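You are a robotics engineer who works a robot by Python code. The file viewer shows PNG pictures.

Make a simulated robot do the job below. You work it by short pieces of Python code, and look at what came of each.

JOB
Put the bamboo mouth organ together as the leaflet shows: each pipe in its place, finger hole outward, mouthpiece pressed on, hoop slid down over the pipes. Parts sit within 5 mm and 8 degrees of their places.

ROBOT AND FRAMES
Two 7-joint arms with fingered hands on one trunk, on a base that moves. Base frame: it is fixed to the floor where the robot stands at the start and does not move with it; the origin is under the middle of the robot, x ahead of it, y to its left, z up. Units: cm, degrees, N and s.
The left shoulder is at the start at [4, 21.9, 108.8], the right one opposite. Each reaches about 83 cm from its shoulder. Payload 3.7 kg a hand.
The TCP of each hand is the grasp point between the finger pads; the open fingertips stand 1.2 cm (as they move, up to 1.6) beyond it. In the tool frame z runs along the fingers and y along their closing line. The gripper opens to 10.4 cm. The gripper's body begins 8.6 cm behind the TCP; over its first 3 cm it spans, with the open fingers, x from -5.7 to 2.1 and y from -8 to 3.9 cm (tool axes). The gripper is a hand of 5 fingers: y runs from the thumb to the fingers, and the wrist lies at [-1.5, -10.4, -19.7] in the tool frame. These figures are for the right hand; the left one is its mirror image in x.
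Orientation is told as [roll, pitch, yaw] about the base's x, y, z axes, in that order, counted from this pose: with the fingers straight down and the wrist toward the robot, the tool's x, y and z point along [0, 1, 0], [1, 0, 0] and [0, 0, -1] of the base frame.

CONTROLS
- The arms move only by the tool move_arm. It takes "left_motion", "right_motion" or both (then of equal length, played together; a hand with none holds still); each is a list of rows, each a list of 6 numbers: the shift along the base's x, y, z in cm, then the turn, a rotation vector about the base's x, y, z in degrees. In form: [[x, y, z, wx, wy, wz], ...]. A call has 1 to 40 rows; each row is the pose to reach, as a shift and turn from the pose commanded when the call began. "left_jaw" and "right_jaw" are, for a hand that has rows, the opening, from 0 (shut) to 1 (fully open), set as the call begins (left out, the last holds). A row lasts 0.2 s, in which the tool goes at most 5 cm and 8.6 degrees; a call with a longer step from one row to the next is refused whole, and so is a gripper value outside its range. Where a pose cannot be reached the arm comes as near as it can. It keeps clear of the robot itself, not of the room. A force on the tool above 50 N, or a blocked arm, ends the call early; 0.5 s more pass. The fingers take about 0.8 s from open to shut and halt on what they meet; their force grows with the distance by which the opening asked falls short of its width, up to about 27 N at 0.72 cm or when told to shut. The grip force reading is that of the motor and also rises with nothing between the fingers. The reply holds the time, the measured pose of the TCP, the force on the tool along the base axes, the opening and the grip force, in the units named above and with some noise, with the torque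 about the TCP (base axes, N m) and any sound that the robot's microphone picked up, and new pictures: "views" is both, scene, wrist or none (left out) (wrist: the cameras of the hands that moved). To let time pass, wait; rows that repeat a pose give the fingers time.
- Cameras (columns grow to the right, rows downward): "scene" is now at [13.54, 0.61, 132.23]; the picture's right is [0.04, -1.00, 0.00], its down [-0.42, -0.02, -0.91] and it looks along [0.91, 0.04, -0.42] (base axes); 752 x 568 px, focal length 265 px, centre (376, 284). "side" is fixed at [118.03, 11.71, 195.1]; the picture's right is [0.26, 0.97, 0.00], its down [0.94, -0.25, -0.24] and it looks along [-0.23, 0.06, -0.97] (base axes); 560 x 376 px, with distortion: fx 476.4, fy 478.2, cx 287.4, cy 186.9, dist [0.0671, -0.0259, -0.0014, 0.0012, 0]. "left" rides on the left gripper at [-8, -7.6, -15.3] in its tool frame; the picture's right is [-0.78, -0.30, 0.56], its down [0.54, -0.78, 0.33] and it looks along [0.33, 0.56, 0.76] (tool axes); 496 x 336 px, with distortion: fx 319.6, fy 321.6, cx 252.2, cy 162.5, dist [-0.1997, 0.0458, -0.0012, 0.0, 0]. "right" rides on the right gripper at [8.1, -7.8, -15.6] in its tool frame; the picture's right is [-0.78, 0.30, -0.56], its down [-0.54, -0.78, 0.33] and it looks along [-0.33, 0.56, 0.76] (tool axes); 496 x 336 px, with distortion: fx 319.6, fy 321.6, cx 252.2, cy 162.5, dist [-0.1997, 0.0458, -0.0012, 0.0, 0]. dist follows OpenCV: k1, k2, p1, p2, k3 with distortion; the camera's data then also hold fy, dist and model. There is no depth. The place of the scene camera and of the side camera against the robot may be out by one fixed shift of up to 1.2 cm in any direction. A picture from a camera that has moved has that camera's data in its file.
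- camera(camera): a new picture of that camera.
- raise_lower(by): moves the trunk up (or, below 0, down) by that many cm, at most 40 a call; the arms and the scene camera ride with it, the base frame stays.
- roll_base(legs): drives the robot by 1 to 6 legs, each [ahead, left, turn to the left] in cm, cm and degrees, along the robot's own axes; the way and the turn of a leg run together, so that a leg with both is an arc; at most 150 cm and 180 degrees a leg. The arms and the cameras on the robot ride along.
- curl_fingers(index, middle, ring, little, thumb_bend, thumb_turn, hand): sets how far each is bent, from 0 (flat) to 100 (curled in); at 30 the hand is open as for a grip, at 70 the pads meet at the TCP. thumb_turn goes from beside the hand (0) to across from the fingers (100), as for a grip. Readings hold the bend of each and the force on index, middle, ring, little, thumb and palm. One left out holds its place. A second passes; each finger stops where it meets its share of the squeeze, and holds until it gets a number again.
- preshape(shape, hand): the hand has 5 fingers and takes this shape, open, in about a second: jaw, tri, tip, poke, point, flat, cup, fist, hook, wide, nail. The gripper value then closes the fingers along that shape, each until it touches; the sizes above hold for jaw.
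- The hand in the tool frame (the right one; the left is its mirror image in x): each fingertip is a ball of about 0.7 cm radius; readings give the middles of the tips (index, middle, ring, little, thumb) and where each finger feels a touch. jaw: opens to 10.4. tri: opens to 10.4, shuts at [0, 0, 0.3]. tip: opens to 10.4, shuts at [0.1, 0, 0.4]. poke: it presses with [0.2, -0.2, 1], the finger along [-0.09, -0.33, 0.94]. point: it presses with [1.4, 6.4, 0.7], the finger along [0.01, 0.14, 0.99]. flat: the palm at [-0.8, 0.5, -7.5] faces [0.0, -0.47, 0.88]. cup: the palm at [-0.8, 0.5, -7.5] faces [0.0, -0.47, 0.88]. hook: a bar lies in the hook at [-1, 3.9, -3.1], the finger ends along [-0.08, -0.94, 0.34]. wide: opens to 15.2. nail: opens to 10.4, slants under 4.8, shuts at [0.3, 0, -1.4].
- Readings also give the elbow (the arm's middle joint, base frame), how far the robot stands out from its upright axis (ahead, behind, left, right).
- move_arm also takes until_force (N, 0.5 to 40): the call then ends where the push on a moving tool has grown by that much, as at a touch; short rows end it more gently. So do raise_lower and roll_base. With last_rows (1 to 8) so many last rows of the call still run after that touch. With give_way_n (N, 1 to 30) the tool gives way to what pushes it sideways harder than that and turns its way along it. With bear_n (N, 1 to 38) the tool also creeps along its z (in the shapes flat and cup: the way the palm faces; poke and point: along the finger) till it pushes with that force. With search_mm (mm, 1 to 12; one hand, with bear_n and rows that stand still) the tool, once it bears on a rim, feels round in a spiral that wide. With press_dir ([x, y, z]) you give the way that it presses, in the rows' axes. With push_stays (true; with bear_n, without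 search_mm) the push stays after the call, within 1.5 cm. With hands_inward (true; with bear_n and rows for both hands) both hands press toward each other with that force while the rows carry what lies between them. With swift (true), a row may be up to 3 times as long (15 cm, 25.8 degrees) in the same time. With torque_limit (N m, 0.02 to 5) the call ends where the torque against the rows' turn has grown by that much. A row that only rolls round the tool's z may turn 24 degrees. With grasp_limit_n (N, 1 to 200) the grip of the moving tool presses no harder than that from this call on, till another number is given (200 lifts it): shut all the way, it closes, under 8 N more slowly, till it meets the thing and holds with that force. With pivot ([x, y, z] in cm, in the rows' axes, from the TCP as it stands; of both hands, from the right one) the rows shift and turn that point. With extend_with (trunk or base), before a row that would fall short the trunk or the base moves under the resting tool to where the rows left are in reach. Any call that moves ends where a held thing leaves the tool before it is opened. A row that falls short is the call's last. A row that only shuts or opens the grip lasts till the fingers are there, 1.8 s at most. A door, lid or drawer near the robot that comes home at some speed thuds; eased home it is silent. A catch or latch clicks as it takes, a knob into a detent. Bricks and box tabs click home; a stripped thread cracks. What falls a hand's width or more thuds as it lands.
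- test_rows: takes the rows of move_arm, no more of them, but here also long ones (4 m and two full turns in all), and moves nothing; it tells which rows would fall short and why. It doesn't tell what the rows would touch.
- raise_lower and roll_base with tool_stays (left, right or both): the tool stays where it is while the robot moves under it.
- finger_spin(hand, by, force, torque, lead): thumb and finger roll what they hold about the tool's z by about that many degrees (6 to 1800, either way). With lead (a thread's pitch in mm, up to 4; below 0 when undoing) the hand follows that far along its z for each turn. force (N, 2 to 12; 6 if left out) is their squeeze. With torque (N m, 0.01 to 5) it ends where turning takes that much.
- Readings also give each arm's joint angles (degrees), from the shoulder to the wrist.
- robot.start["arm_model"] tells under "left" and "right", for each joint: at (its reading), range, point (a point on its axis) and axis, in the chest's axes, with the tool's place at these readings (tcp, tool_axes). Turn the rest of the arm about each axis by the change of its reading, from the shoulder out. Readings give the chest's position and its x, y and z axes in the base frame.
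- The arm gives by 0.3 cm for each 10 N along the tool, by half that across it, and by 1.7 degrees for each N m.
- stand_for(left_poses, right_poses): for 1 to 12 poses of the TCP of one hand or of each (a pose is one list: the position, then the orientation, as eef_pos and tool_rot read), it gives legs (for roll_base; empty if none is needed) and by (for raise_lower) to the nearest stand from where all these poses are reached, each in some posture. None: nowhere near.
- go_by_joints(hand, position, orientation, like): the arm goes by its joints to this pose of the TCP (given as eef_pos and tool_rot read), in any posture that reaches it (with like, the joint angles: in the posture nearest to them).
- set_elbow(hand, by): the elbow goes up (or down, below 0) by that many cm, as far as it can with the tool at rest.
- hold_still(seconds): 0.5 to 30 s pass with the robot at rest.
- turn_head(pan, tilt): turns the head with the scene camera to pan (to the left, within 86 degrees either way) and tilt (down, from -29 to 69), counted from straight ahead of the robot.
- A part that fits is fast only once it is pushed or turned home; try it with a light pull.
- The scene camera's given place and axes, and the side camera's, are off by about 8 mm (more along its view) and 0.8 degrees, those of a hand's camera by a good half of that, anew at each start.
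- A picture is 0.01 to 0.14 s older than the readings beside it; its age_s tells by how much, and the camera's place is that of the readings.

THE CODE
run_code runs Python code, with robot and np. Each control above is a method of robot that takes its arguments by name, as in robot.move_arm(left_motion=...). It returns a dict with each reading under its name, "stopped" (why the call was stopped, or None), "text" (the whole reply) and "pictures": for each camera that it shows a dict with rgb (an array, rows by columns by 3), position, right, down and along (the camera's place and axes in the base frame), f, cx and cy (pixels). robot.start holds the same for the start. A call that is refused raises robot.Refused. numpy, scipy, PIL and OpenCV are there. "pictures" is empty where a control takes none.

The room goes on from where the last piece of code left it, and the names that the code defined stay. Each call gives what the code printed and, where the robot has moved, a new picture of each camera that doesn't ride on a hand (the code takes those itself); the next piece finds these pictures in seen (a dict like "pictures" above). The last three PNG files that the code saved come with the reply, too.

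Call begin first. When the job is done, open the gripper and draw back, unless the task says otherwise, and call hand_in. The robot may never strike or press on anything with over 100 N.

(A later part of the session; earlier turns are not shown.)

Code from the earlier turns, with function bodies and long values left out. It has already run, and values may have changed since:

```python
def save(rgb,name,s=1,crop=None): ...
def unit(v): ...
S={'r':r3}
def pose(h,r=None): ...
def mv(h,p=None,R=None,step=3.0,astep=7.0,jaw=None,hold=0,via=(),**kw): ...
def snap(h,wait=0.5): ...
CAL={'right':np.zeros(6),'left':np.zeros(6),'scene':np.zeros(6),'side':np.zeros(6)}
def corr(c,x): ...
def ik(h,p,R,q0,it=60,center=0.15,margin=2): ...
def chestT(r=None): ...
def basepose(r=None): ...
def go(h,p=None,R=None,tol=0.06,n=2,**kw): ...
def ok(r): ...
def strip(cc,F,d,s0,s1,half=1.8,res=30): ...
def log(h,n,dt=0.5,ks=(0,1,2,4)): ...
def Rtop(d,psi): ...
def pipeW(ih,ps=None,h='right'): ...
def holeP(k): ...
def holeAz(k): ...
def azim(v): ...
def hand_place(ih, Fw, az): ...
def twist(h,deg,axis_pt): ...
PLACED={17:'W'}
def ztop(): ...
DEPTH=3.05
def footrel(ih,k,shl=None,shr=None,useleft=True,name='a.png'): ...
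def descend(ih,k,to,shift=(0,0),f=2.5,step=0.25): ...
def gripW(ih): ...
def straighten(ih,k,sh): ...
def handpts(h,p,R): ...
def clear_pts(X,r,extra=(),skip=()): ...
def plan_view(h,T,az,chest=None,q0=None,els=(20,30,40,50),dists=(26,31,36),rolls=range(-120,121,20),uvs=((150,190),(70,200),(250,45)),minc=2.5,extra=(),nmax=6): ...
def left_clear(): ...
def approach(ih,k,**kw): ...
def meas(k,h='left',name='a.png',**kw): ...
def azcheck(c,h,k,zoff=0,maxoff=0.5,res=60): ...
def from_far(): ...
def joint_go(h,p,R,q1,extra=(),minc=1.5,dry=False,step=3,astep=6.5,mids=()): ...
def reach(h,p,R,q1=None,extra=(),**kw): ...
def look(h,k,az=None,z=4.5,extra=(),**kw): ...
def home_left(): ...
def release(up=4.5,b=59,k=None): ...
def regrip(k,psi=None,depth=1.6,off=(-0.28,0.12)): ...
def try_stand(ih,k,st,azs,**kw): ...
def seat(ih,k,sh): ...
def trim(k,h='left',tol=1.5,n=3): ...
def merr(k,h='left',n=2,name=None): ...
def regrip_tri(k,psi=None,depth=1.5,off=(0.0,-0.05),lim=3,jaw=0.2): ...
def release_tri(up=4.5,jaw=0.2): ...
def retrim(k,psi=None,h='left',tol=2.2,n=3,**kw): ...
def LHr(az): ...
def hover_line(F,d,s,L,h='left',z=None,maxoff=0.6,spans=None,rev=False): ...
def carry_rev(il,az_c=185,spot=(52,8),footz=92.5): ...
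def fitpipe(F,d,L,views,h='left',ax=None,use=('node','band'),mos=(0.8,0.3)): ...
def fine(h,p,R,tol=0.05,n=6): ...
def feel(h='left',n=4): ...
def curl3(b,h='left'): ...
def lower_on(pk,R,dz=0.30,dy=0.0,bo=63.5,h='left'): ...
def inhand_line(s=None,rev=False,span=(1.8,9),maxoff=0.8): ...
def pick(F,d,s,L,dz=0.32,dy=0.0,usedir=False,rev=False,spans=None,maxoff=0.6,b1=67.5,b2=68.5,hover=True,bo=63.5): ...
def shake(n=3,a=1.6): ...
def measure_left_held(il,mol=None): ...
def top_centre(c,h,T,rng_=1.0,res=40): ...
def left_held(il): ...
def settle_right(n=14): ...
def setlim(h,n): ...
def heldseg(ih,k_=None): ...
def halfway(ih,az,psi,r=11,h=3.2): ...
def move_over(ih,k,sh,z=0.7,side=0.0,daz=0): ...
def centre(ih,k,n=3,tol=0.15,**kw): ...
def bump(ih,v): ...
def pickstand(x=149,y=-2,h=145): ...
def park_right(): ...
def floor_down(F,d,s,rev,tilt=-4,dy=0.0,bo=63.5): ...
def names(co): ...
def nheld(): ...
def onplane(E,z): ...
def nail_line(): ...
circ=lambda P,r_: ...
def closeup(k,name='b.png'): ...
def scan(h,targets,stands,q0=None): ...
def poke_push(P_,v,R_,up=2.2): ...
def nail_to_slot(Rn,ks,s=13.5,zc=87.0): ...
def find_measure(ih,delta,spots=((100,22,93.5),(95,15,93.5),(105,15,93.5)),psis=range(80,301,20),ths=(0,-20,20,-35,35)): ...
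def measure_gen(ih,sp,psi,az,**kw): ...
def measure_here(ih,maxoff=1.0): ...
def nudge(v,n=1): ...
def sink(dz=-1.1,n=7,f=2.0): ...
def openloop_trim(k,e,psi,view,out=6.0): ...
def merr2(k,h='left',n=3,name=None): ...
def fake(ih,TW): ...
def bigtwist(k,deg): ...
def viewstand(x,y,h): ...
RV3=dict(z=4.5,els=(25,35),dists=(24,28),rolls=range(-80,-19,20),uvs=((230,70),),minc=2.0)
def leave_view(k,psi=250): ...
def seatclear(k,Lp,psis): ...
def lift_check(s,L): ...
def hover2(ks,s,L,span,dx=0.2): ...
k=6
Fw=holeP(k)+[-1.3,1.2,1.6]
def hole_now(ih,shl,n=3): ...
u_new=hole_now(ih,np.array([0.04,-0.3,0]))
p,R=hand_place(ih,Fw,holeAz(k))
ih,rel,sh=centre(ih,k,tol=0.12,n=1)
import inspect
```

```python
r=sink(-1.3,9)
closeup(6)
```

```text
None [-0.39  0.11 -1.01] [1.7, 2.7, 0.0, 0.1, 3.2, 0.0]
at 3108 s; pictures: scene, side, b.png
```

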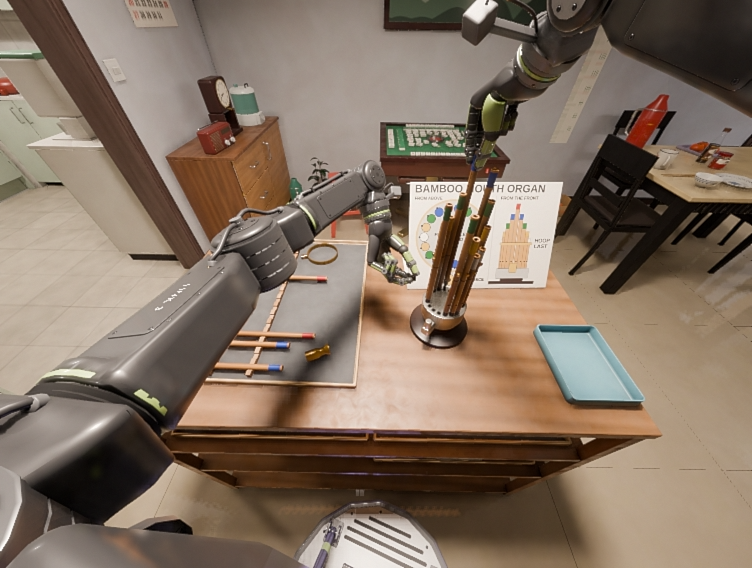

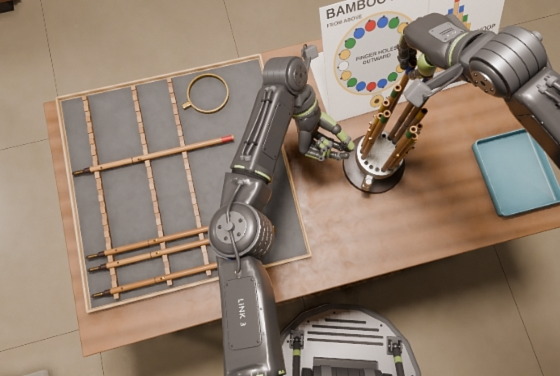

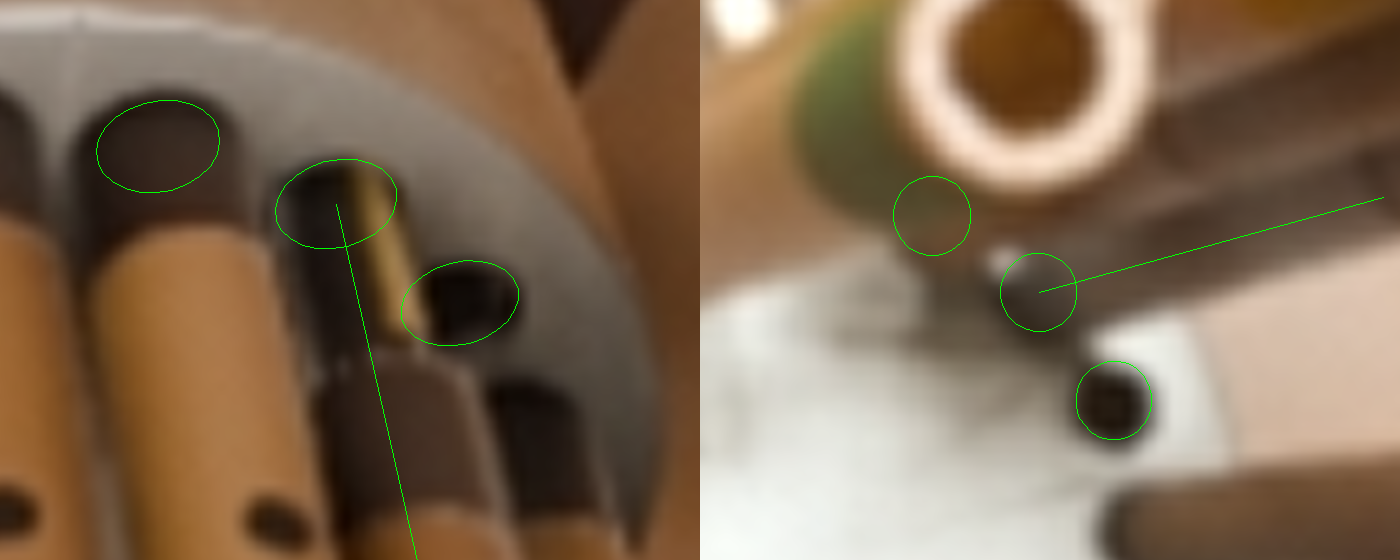

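```python
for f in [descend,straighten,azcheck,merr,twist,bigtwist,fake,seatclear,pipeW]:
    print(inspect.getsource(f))
print(pipeW(ih), holeAz(6), azim(pipeW(ih)[2]))
```

```text
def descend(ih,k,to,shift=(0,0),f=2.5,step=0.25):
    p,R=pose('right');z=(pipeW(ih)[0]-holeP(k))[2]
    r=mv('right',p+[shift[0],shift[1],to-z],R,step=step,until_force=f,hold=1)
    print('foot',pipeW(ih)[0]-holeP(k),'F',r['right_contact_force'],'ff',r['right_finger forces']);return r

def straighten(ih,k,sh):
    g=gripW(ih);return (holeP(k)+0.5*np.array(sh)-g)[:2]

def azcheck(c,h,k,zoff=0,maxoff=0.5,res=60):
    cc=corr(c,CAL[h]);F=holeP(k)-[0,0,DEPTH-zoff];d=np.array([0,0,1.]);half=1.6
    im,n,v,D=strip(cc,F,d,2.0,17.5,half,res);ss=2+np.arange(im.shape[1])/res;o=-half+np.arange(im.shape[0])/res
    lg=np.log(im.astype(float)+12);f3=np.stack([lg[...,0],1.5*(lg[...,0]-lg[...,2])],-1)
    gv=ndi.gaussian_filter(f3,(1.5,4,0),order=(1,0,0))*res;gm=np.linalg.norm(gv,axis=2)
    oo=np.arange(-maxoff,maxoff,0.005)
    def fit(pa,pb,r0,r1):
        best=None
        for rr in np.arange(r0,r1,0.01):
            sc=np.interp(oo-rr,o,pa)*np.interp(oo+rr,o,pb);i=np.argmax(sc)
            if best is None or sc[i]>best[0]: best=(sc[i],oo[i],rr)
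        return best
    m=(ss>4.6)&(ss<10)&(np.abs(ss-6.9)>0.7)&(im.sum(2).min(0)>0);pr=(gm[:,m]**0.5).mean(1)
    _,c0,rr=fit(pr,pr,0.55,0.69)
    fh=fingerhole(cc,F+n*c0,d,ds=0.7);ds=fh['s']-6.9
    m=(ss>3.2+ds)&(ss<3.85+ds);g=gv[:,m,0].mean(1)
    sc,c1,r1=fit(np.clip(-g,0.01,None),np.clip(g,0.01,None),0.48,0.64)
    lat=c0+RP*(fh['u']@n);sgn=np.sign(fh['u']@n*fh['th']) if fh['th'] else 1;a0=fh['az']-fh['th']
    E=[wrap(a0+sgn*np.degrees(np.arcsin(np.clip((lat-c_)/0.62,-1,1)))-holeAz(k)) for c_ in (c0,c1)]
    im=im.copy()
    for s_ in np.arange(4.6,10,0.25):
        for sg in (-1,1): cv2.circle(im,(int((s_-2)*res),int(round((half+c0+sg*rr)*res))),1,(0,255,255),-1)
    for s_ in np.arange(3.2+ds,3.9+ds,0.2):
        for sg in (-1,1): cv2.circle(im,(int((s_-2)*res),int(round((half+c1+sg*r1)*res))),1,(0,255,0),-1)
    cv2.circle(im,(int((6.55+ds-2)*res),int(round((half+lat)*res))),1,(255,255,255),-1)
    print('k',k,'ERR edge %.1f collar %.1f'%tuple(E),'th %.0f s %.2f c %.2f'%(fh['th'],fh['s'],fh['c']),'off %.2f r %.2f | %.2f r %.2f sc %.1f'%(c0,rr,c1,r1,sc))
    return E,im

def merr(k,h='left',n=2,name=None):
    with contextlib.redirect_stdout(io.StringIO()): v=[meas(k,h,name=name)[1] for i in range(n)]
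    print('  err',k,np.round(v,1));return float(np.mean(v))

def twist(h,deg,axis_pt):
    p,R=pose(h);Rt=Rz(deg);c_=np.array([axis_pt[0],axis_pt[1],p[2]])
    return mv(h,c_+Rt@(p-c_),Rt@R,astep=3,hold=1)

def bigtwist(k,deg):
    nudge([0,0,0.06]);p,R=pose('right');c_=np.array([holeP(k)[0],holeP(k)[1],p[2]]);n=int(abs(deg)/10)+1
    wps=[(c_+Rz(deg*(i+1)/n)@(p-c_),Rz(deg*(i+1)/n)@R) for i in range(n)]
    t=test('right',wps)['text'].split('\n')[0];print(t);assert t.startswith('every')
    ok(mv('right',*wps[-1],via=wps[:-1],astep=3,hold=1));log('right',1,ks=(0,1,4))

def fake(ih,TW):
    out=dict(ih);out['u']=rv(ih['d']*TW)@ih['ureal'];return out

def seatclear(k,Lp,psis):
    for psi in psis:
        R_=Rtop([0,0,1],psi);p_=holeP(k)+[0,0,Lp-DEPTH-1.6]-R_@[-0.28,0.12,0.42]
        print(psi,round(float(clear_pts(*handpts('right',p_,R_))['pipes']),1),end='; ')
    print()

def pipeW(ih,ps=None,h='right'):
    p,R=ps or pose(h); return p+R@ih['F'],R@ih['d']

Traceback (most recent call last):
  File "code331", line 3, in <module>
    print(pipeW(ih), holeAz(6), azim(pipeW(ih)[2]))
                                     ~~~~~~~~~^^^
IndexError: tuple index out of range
at 3108 s; pictures: none, as the robot has not moved
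```

```python
print(gripW(ih)-holeP(6),straighten(ih,6,sh),azim(pose('right')[1]@ih['u']),holeAz(6))
r=descend(ih,6,-2.4,straighten(ih,6,sh))
print(r['stopped'])
if not r['stopped']:
    e=meas(6,zoff=0.6);print(e)
closeup(6)
```

```text
[-0.3   0.07 30.85] [ 0.21 -0.06] 172.35496523772474 172.59505429562552
foot [-0.32 -0.1  -2.32] F [1.0, 0.0, -0.6] ff [1.7, 2.7, 0.0, 0.0, 3.3, 0.0]
None
k 6 ERR edge 16.1 collar 25.8 th -34 s 6.88 c 0.66 off -0.05 r 0.55 | 0.04 r 0.64 sc 16.0
[np.float64(16.13262539368685), np.float64(25.790768113788943)]
at 3111 s; pictures: scene, side, a.png, b.png
```

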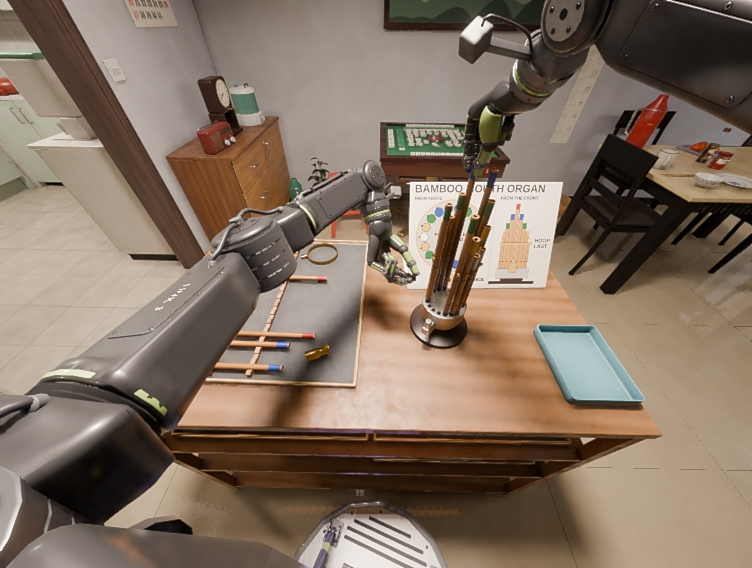

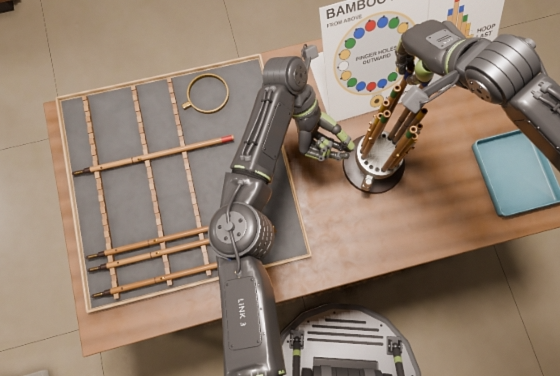

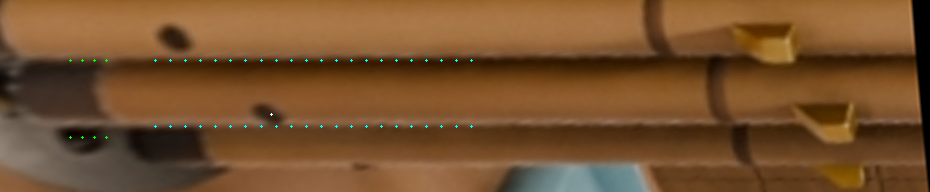

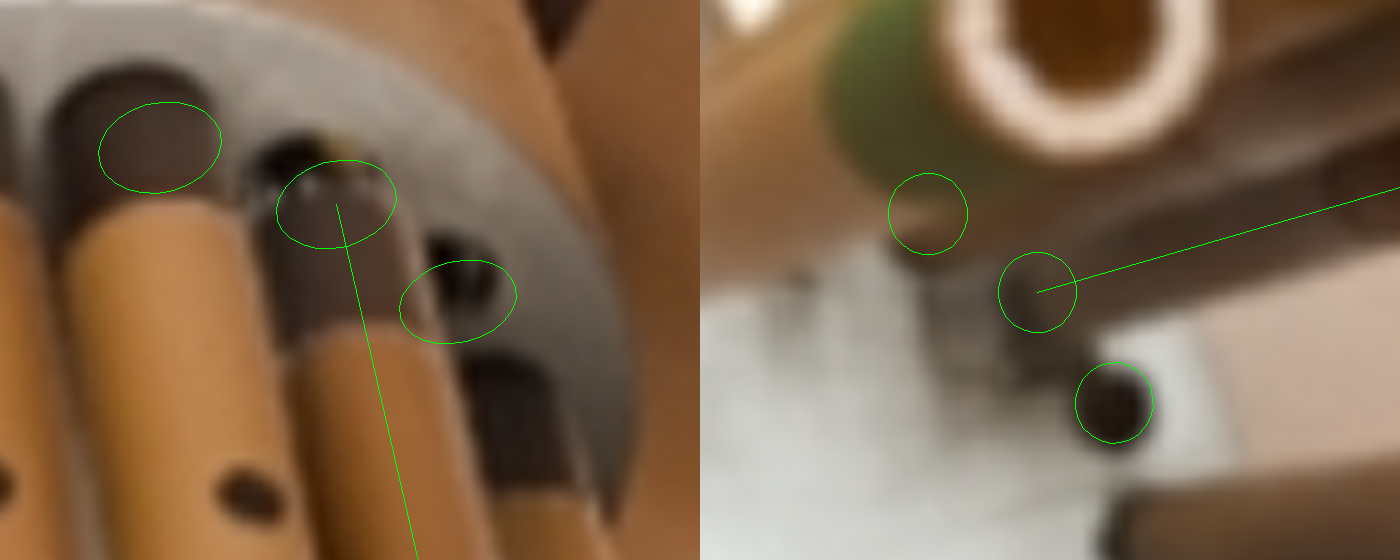

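```python
r=descend(ih,6,-3.2,f=2.0,step=0.15);print(r['stopped'])
if not r['stopped']:
    r=sink(-0.4,5,1.8)
e=meas(6);print(e)
closeup(6)
```

```text
STOPPED stopped in row 7 (right hand): the force on the tool changed by as much as was asked; the commanded pose now lies on the row's line, as far along as the tool got
foot [-0.4  -0.15 -3.1 ] F [0.4, -0.8, 1.7] ff [1.7, 3.0, 0.0, 0.0, 3.5, 0.0]
stopped in row 7 (right hand): the force on the tool changed by as much as was asked; the commanded pose now lies on the row's line, as far along as the tool got
k 6 ERR edge 14.7 collar 7.4 th -36 s 6.80 c 0.67 off -0.06 r 0.56 | -0.12 r 0.49 sc 13.1
[np.float64(14.653147504592482), np.float64(7.366868409480617)]
at 3114 s; pictures: scene, side, a.png, b.png
```

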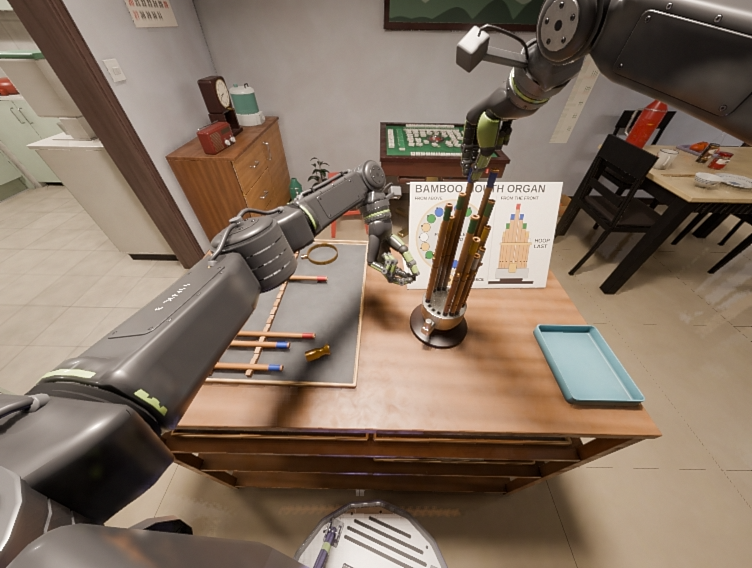

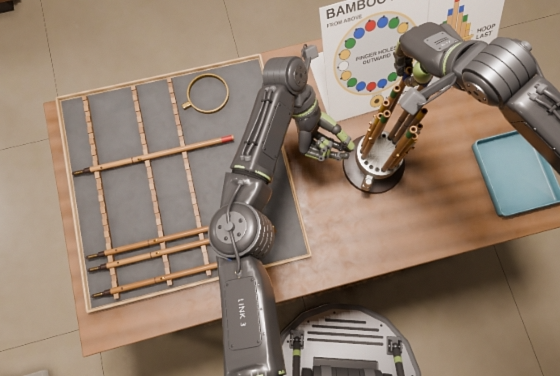

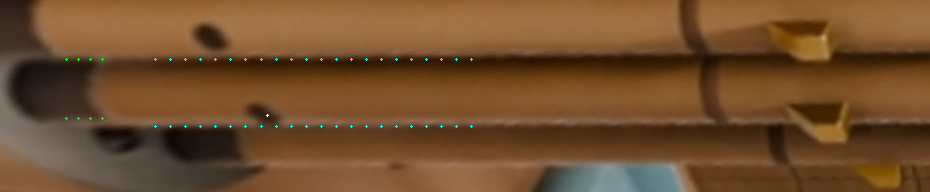

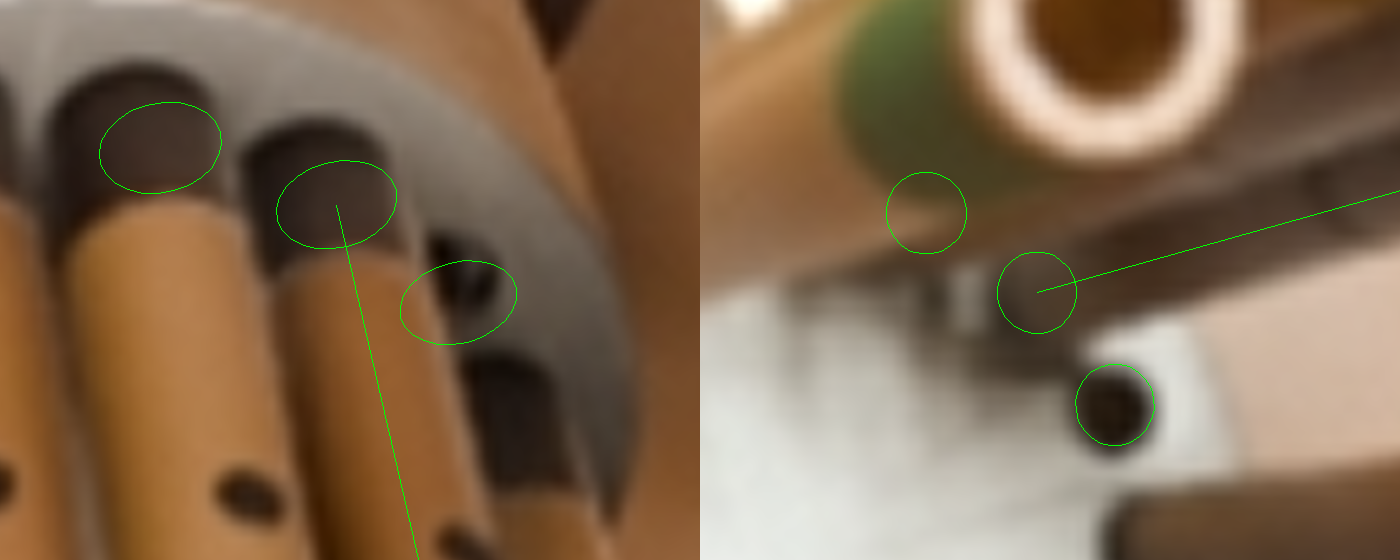

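```python
PLACED[6]='B'
c=S['c'];cc=corr(c,CAL['left'])
for j in (4,6,7,8): print(j,holeAz(j),azim(cc['position']-holeP(j)),np.linalg.norm((cc['position']-holeP(j))[:2]))
nudge([0,0,0.06])
twist('right',-10,holeP(6));log('right',1,ks=(0,1,4))
e=meas(6);print(e)
c=S['c'];cc=corr(c,CAL['left'])
ims=[]
for j in (6,7):
    im,n,v,D=strip(cc,holeP(j)-[0,0,DEPTH],np.array([0,0,1.]),2.0,17.5,1.3,90);ims.append(im)
save(np.vstack(ims),'b.png',1.0)
```

```text
4 132.59505429562552 226.60281944106669 20.967918613125043
6 172.59505429562552 224.19640480902223 18.302667291673206
7 192.59505429562552 220.70604039546475 17.39466550922086
8 212.59505429562552 216.1668140922038 17.00777864247113
None [-0.31 -0.1  -3.07]
3116.5 ff [1.7, 2.9, 0.1, 0.0, 3.4, 0.0] b [67, 67, 100, 100, 69, 100] tips [[1.1, 0.41], [0.92, 0.52], [-1.04, 0.3]] touch [[0.01, 0.7, 0.36], [-0.7, 0.61, 0.45], [-0.19, -0.38, 0.48]] g 4.2 o 0.63
k 6 ERR edge 8.7 collar 19.2 th -41 s 6.83 c 0.54 off -0.06 r 0.56 | 0.03 r 0.64 sc 14.0
[np.float64(8.711800567159145), np.float64(19.20373014825782)]
at 3117 s; pictures: scene, side, a.png, b.png
```

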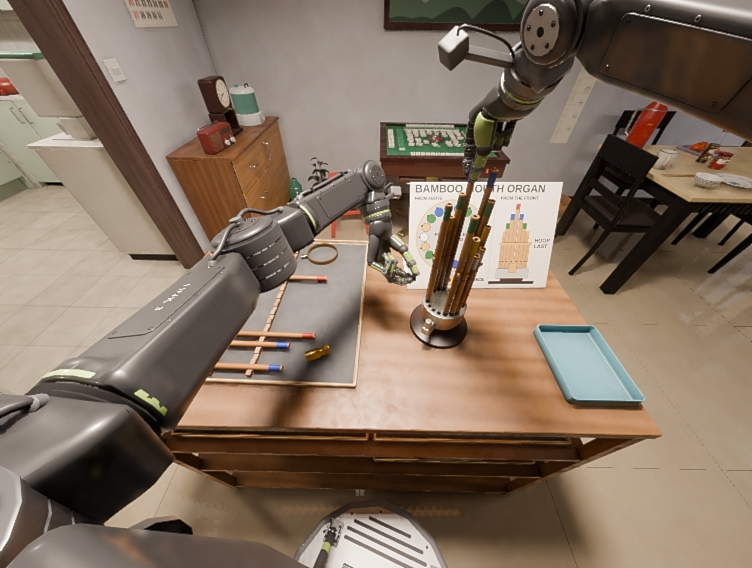

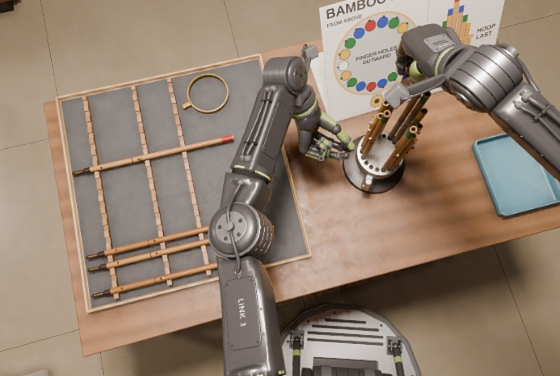

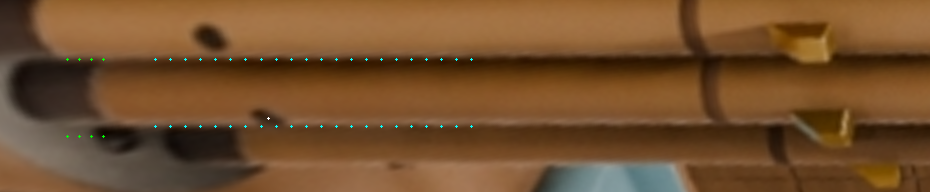

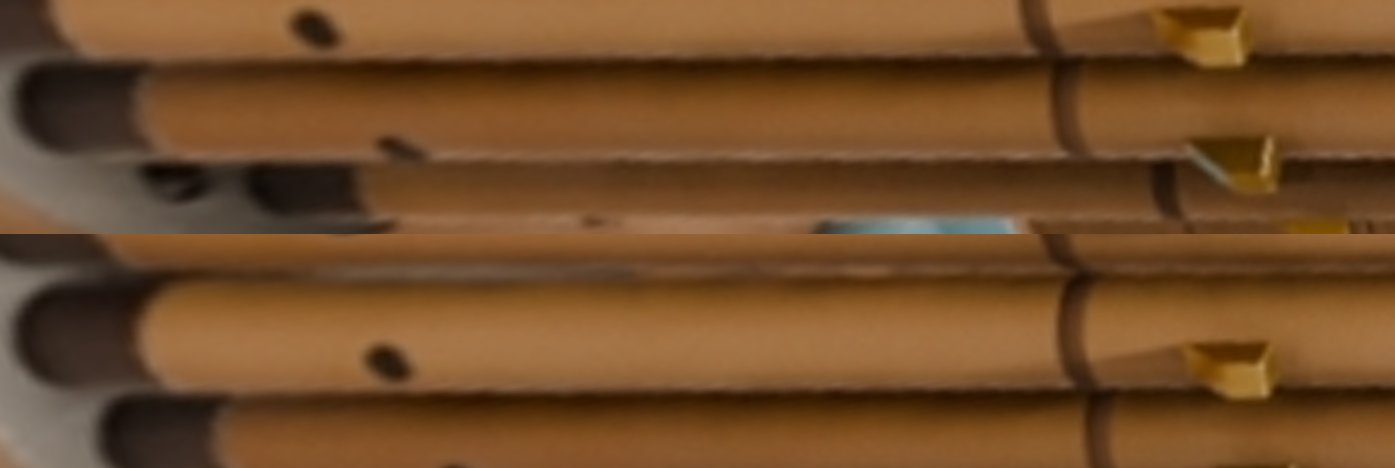

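```python
release_tri(4.5,0.2)
c=snap('left');cc=corr(c,CAL['left'])
for j in (6,):
    im,n,v,D=strip(cc,holeP(j)-[0,0,DEPTH],np.array([0,0,1.]),2.0,17.5,1.3,90);ims.insert(0,im)
save(np.vstack(ims),'b.png',1.0)
e=meas(6,name=None)
```

```text
k 6 ERR edge 8.9 collar 19.9 th -41 s 6.89 c 0.55 off -0.05 r 0.55 | 0.05 r 0.64 sc 14.4
at 3122 s; pictures: scene, side, b.png
```

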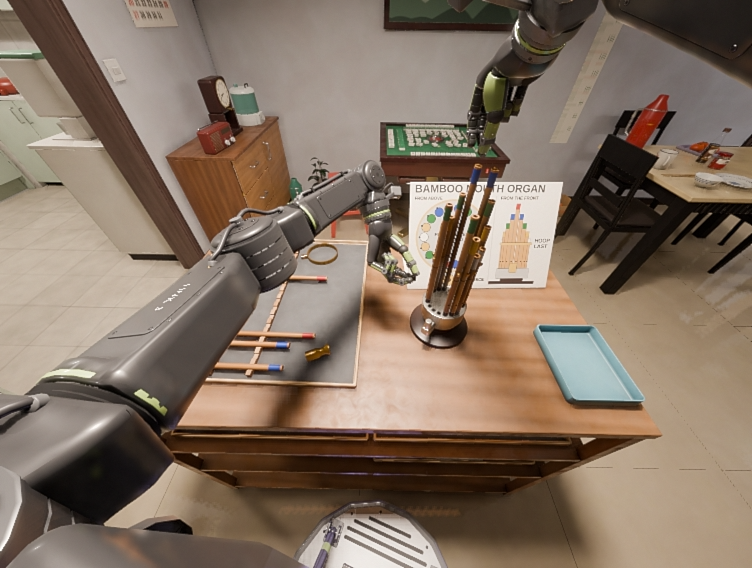

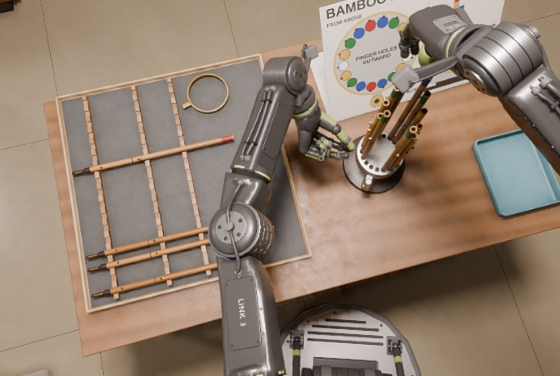

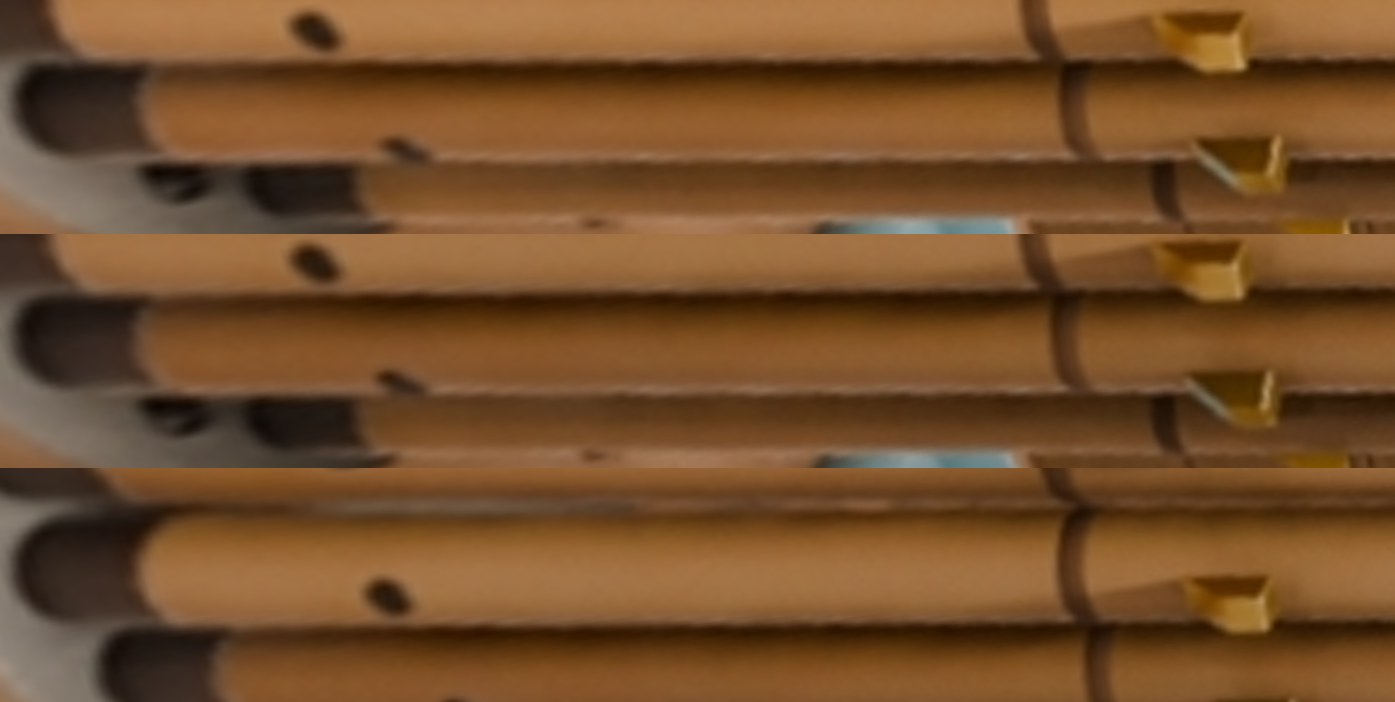

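```python
left_clear();home_left()
p,R=pose('right');print(p,azim(R[:,1]),ztop(),basepose(),S['r']['chest position'])
ok(go('right',np.array([p[0]+1,p[1]+2,ztop()+6]),Rtop([0,0,1],215),tol=1.0))
print(pose('left'),S['r']['right_joint angles'])
```

```text
FELL SHORT left 3.3549372950698317 0.0 [87.8, 7.5, -69.5, 3.5, 98.0, -114.1, 80.1]
Traceback (most recent call last):
  File "code337", line 1, in <module>
    left_clear();home_left()
    ~~~~~~~~~~^^
  File "code131", line 3, in left_clear
    p,R=pose('left');ok(go('left',p-7*R[:,2]+[0,-2,2],R,tol=2))
                     ~~^^^^^^^^^^^^^^^^^^^^^^^^^^^^^^^^^^^^^^^^
  File "code30", line 14, in ok
    if r['stopped'] or r.get('short'): raise RuntimeError('move failed: %s'%r['stopped'])
                                       ^^^^^^^^^^^^^^^^^^^^^^^^^^^^^^^^^^^^^^^^^^^^^^^^^^
RuntimeError: move failed: None
at 3123 s; pictures: scene, side
```

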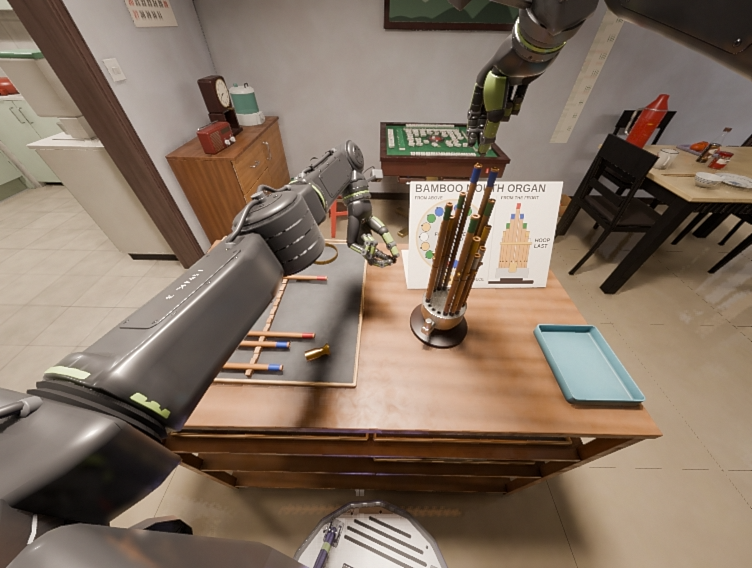

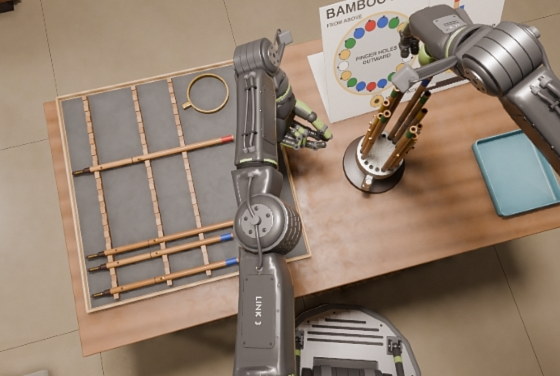

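```python
home_left()
p,R=pose('right');print(p,azim(R[:,1]),ztop(),basepose(),S['r']['chest position'])
ok(go('right',np.array([p[0]+1,p[1]+2,ztop()+6]),Rtop([0,0,1],205),tol=1.0))
print(pose('left'),S['r']['right_joint angles'])
```

```text
joint path clearance 8.9 every row is in reach
[ 87.19  40.67 125.37] 180.8 121.91682888271608 [147.55  23.89 161.9 ] [147.37, 23.69, 120.62]
(array([ 91.49,  12.68, 105.05]), array([[-0.31, -0.95,  0.  ],
       [-0.95,  0.31,  0.  ],
       [ 0.  ,  0.  , -1.  ]])) [117.0, 1.0, -86.3, 30.3, 107.4, -79.1, -9.9]
at 3132 s; pictures: scene, side
```

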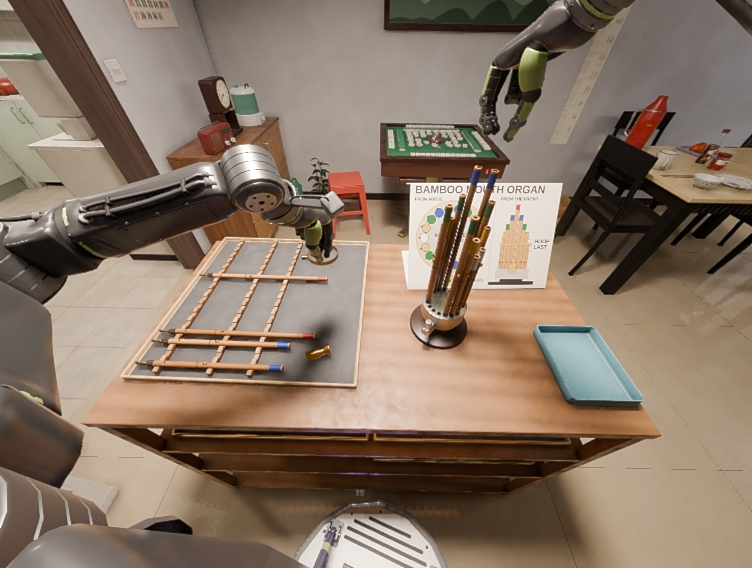

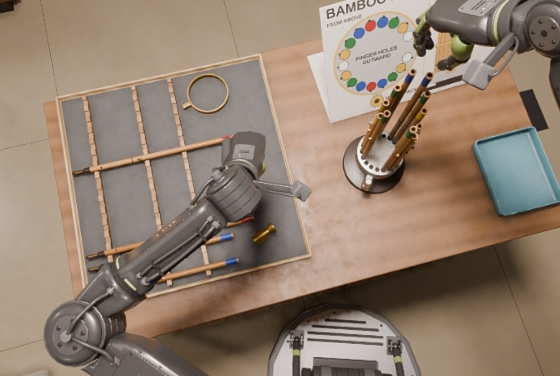

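```python
viewstand(149.5,62,250)
x=look('right',6,152,**RV3)
e=merr2(6,'right',name='b.png');e4=merr2(4,'right',name='a.png')
print(azim(corr(S['c'],CAL['right'])['position']-holeP(6)))
```

```text
[ 149.6    62.24 -111.  ] [ 88.51  43.37 127.93] [146.6, 75.9, -104.0, 95.4, 73.6, -109.5, 51.1]
Traceback (most recent call last):
  File "code339", line 2, in <module>
    x=look('right',6,152,**RV3)
  File "code147", line 32, in look
    raise RuntimeError('no view')
RuntimeError: no view
at 3153 s; pictures: scene, side
```

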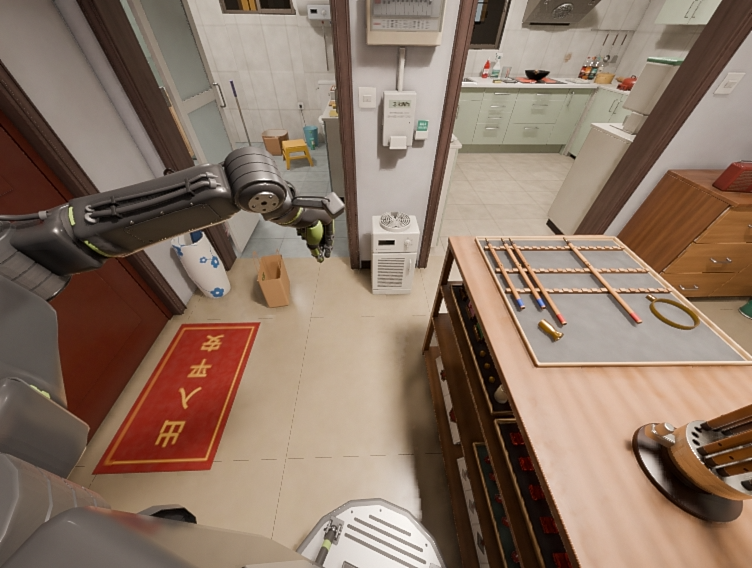

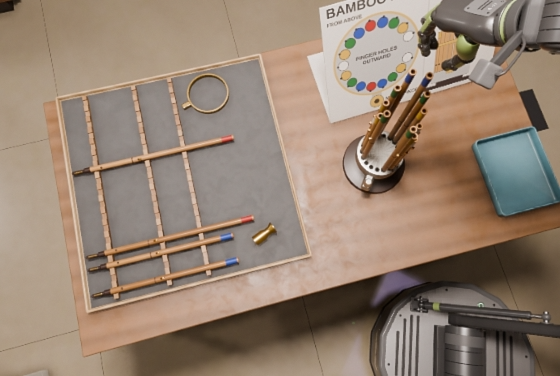

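```python
for az in (140,145,150,155):
    o_=plan_view('right',holeP(6)+[0,0,4.5],az,els=(25,35,45),dists=(22,25,28),rolls=range(-100,1,20),uvs=((230,70),(150,190),(330,60)),minc=2.0,nmax=3)
    print(az,[(x['el'],x['dist'],x['uv'],x['roll'],int(x['mg']),round(float(x['c']),1)) for x in o_])
```

```text
140 [(35, 22, (330, 60), -40, 25, 2.9), (35, 22, (330, 60), -60, 16, 3.6), (45, 22, (330, 60), -60, 25, 2.6)]
145 [(35, 22, (330, 60), -40, 18, 2.8), (35, 22, (330, 60), -60, 10, 3.5), (45, 22, (330, 60), -40, 28, 2.5)]
150 [(35, 28, (230, 70), -100, 16, 2.2), (35, 28, (330, 60), -100, 16, 2.7), (45, 25, (330, 60), -60, 11, 3.4)]
155 [(35, 28, (330, 60), -100, 21, 2.0), (35, 28, (230, 70), -100, 9, 2.1)]
at 3153 s; pictures: none, as the robot has not moved
```

```python
x=look('right',6,146,z=4.5,els=(35,),dists=(22,24),rolls=(-40,-50,-60),uvs=((330,60),(280,65)),minc=2.3)
e=merr2(6,'right',name='b.png');e4=merr2(4,'right',name='a.png')
print(azim(corr(S['c'],CAL['right'])['position']-holeP(6)))
save(S['c']['rgb'],'c.png',2.0)
```

```text
path clearance 2.0 margin 11
look right 6 146 35 22 (330, 60) -50 [96.3, 65.8, -114.3, 41.0, 132.7, -80.6, -158.9]
  err 6 edge [-13.  -13.3 -12.7] collar [-3.7 -5.5 -5.4]
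code138:13: RuntimeWarning: Mean of empty slice.
  m=(ss>4.6)&(ss<10)&(np.abs(ss-6.9)>0.7)&(im.sum(2).min(0)>0);pr=(gm[:,m]**0.5).mean(1)
numpy/_core/_methods.py:136: RuntimeWarning: invalid value encountered in divide
  ret = um.true_divide(
  err 4 edge [-69.6 -69.6 -69.6] collar [21.3 21.6 21. ]
145.63558443643922
at 3163 s; pictures: scene, side, b.png, a.png, c.png
```

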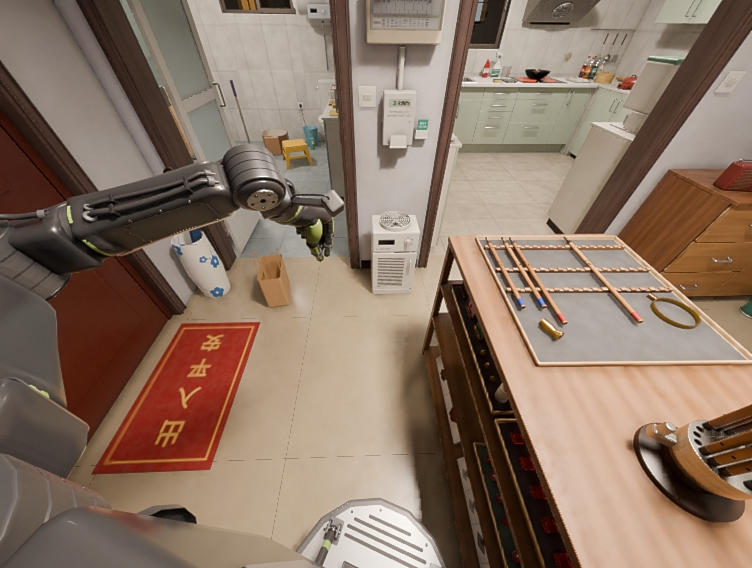

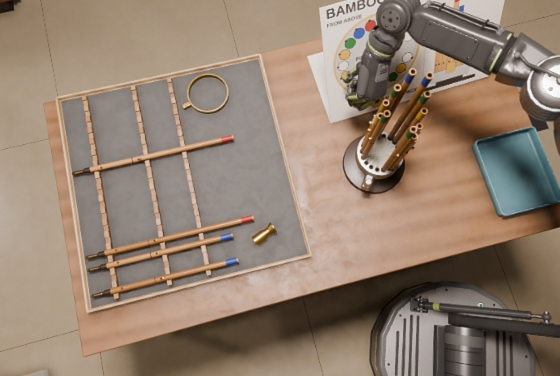

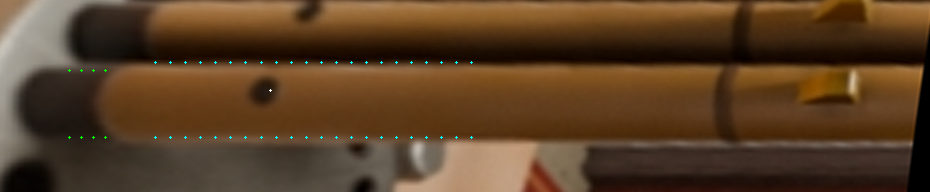

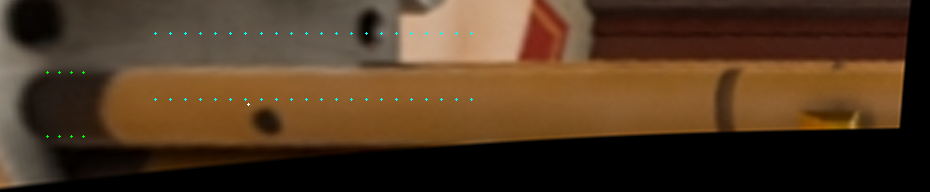

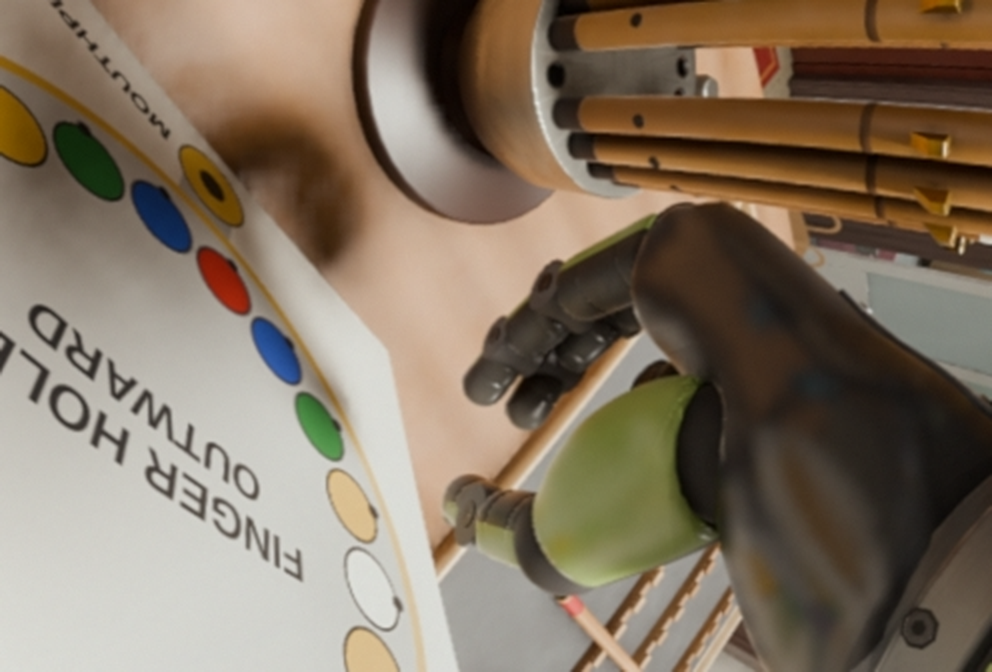

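```python
seatclear(6,33.3,range(160,261,10))
o,A=chestT()
for psi in range(160,261,10):
    R_=Rtop([0,0,1],psi);p_=holeP(6)+[0,0,33.3-DEPTH-1.5]
    q,e,mg=ik('right',A.T@(p_-o),A.T@R_,[146,76,-104,95,73,-109,51]);print(psi,round(e,1),int(mg),np.round(q))
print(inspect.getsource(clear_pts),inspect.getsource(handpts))
```

```text
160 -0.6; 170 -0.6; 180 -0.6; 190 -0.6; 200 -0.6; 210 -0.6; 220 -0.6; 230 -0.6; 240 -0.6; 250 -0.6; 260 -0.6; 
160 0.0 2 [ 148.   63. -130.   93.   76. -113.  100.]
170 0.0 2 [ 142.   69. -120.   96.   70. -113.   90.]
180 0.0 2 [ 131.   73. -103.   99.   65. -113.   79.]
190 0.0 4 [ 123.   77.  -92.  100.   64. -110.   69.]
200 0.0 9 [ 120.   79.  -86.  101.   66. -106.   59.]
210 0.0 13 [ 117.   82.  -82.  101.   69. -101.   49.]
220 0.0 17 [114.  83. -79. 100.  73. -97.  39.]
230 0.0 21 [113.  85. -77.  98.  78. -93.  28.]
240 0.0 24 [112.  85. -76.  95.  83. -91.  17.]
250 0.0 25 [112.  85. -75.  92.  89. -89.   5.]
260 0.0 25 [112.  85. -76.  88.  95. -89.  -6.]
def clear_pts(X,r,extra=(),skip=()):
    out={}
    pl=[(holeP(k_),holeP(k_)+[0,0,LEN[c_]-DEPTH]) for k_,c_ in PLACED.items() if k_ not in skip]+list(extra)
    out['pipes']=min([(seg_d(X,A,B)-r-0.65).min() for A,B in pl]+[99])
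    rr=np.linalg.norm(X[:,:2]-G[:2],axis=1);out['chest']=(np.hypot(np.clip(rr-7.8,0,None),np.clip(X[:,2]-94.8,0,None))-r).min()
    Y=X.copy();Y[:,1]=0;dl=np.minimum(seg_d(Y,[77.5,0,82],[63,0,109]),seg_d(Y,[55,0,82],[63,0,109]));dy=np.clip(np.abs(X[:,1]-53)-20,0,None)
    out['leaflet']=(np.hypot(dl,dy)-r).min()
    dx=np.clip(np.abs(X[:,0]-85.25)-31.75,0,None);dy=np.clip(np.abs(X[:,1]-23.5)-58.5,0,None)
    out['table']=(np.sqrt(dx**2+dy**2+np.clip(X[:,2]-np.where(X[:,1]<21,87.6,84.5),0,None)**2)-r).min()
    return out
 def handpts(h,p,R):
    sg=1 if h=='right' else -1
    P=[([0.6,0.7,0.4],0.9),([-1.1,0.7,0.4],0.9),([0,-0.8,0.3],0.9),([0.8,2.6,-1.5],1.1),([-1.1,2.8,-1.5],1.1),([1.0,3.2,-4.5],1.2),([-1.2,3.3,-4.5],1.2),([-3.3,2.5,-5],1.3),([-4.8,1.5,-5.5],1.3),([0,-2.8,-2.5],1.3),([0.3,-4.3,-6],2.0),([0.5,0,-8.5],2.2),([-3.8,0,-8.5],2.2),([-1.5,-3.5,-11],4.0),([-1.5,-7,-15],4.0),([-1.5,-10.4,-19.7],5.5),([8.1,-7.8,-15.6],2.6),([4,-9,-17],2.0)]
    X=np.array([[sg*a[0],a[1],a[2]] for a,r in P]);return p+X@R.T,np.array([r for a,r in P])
at 3163 s; pictures: none, as the robot has not moved
```

```python
e=openloop_trim(6,-5.0,194,True)
merr2(6,'right',name='b.png')
```

```text
path clearance 3.3 margin 3
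3179.2 ff [0.4, 2.4, 0.1, 0.1, 2.4, 0.0] b [70, 66, 99, 99, 67, 100] tips [[0.65, 0.36], [1.2, 0.36], [-1.02, 0.29]] touch [[0.29, 0.37, 0.28], [-0.59, 0.69, 0.43], [-0.23, -0.55, 0.32]] g 3.3 o 0.51
path clearance 3.1 margin 11
  err 6 [6.5 6.9]
  err 6 edge [0.2 0.2 0.4] collar [7.8 7.8 8. ]
at 3196 s; pictures: scene, side, b.png
```

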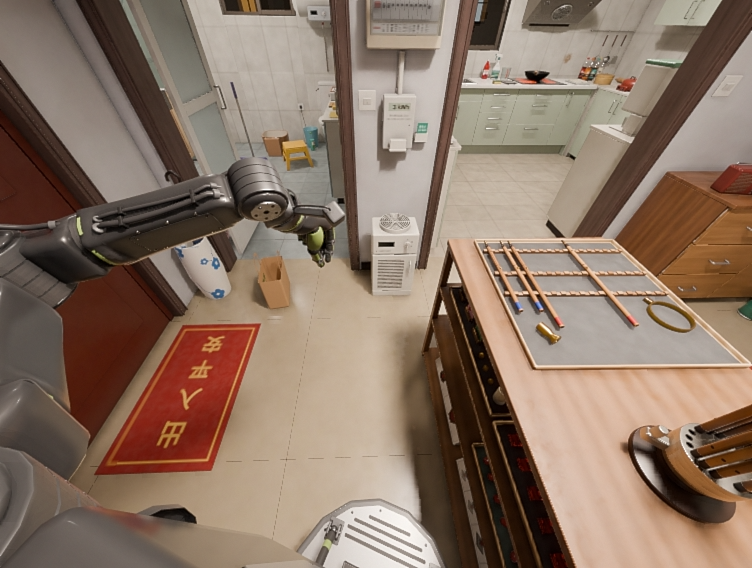

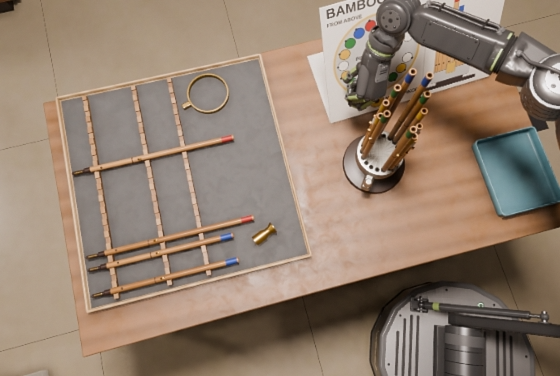

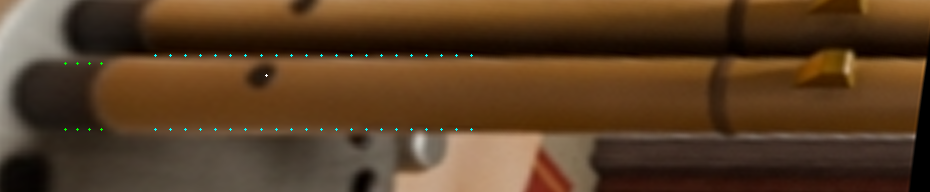

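```python
e=openloop_trim(6,13.0,198,True)
merr2(6,'right',name='b.png')
```

```text
path clearance 3.6 margin 5
3212.0 ff [1.4, 2.4, 0.0, 0.0, 3.5, 0.1] b [68, 68, 98, 100, 69, 100] tips [[1.04, 0.42], [0.9, 0.45], [-1.07, 0.25]] touch [[0.45, 0.59, 0.41], [-0.47, 0.45, 0.44], [0.07, -0.5, 0.31]] g 3.3 o 0.36
path clearance 3.2 margin 13
  err 6 [-5.3 -4.9]
  err 6 edge [-13.4 -13.5 -13.9] collar [-5.1 -5.3 -5.6]
at 3228 s; pictures: scene, side, b.png
```

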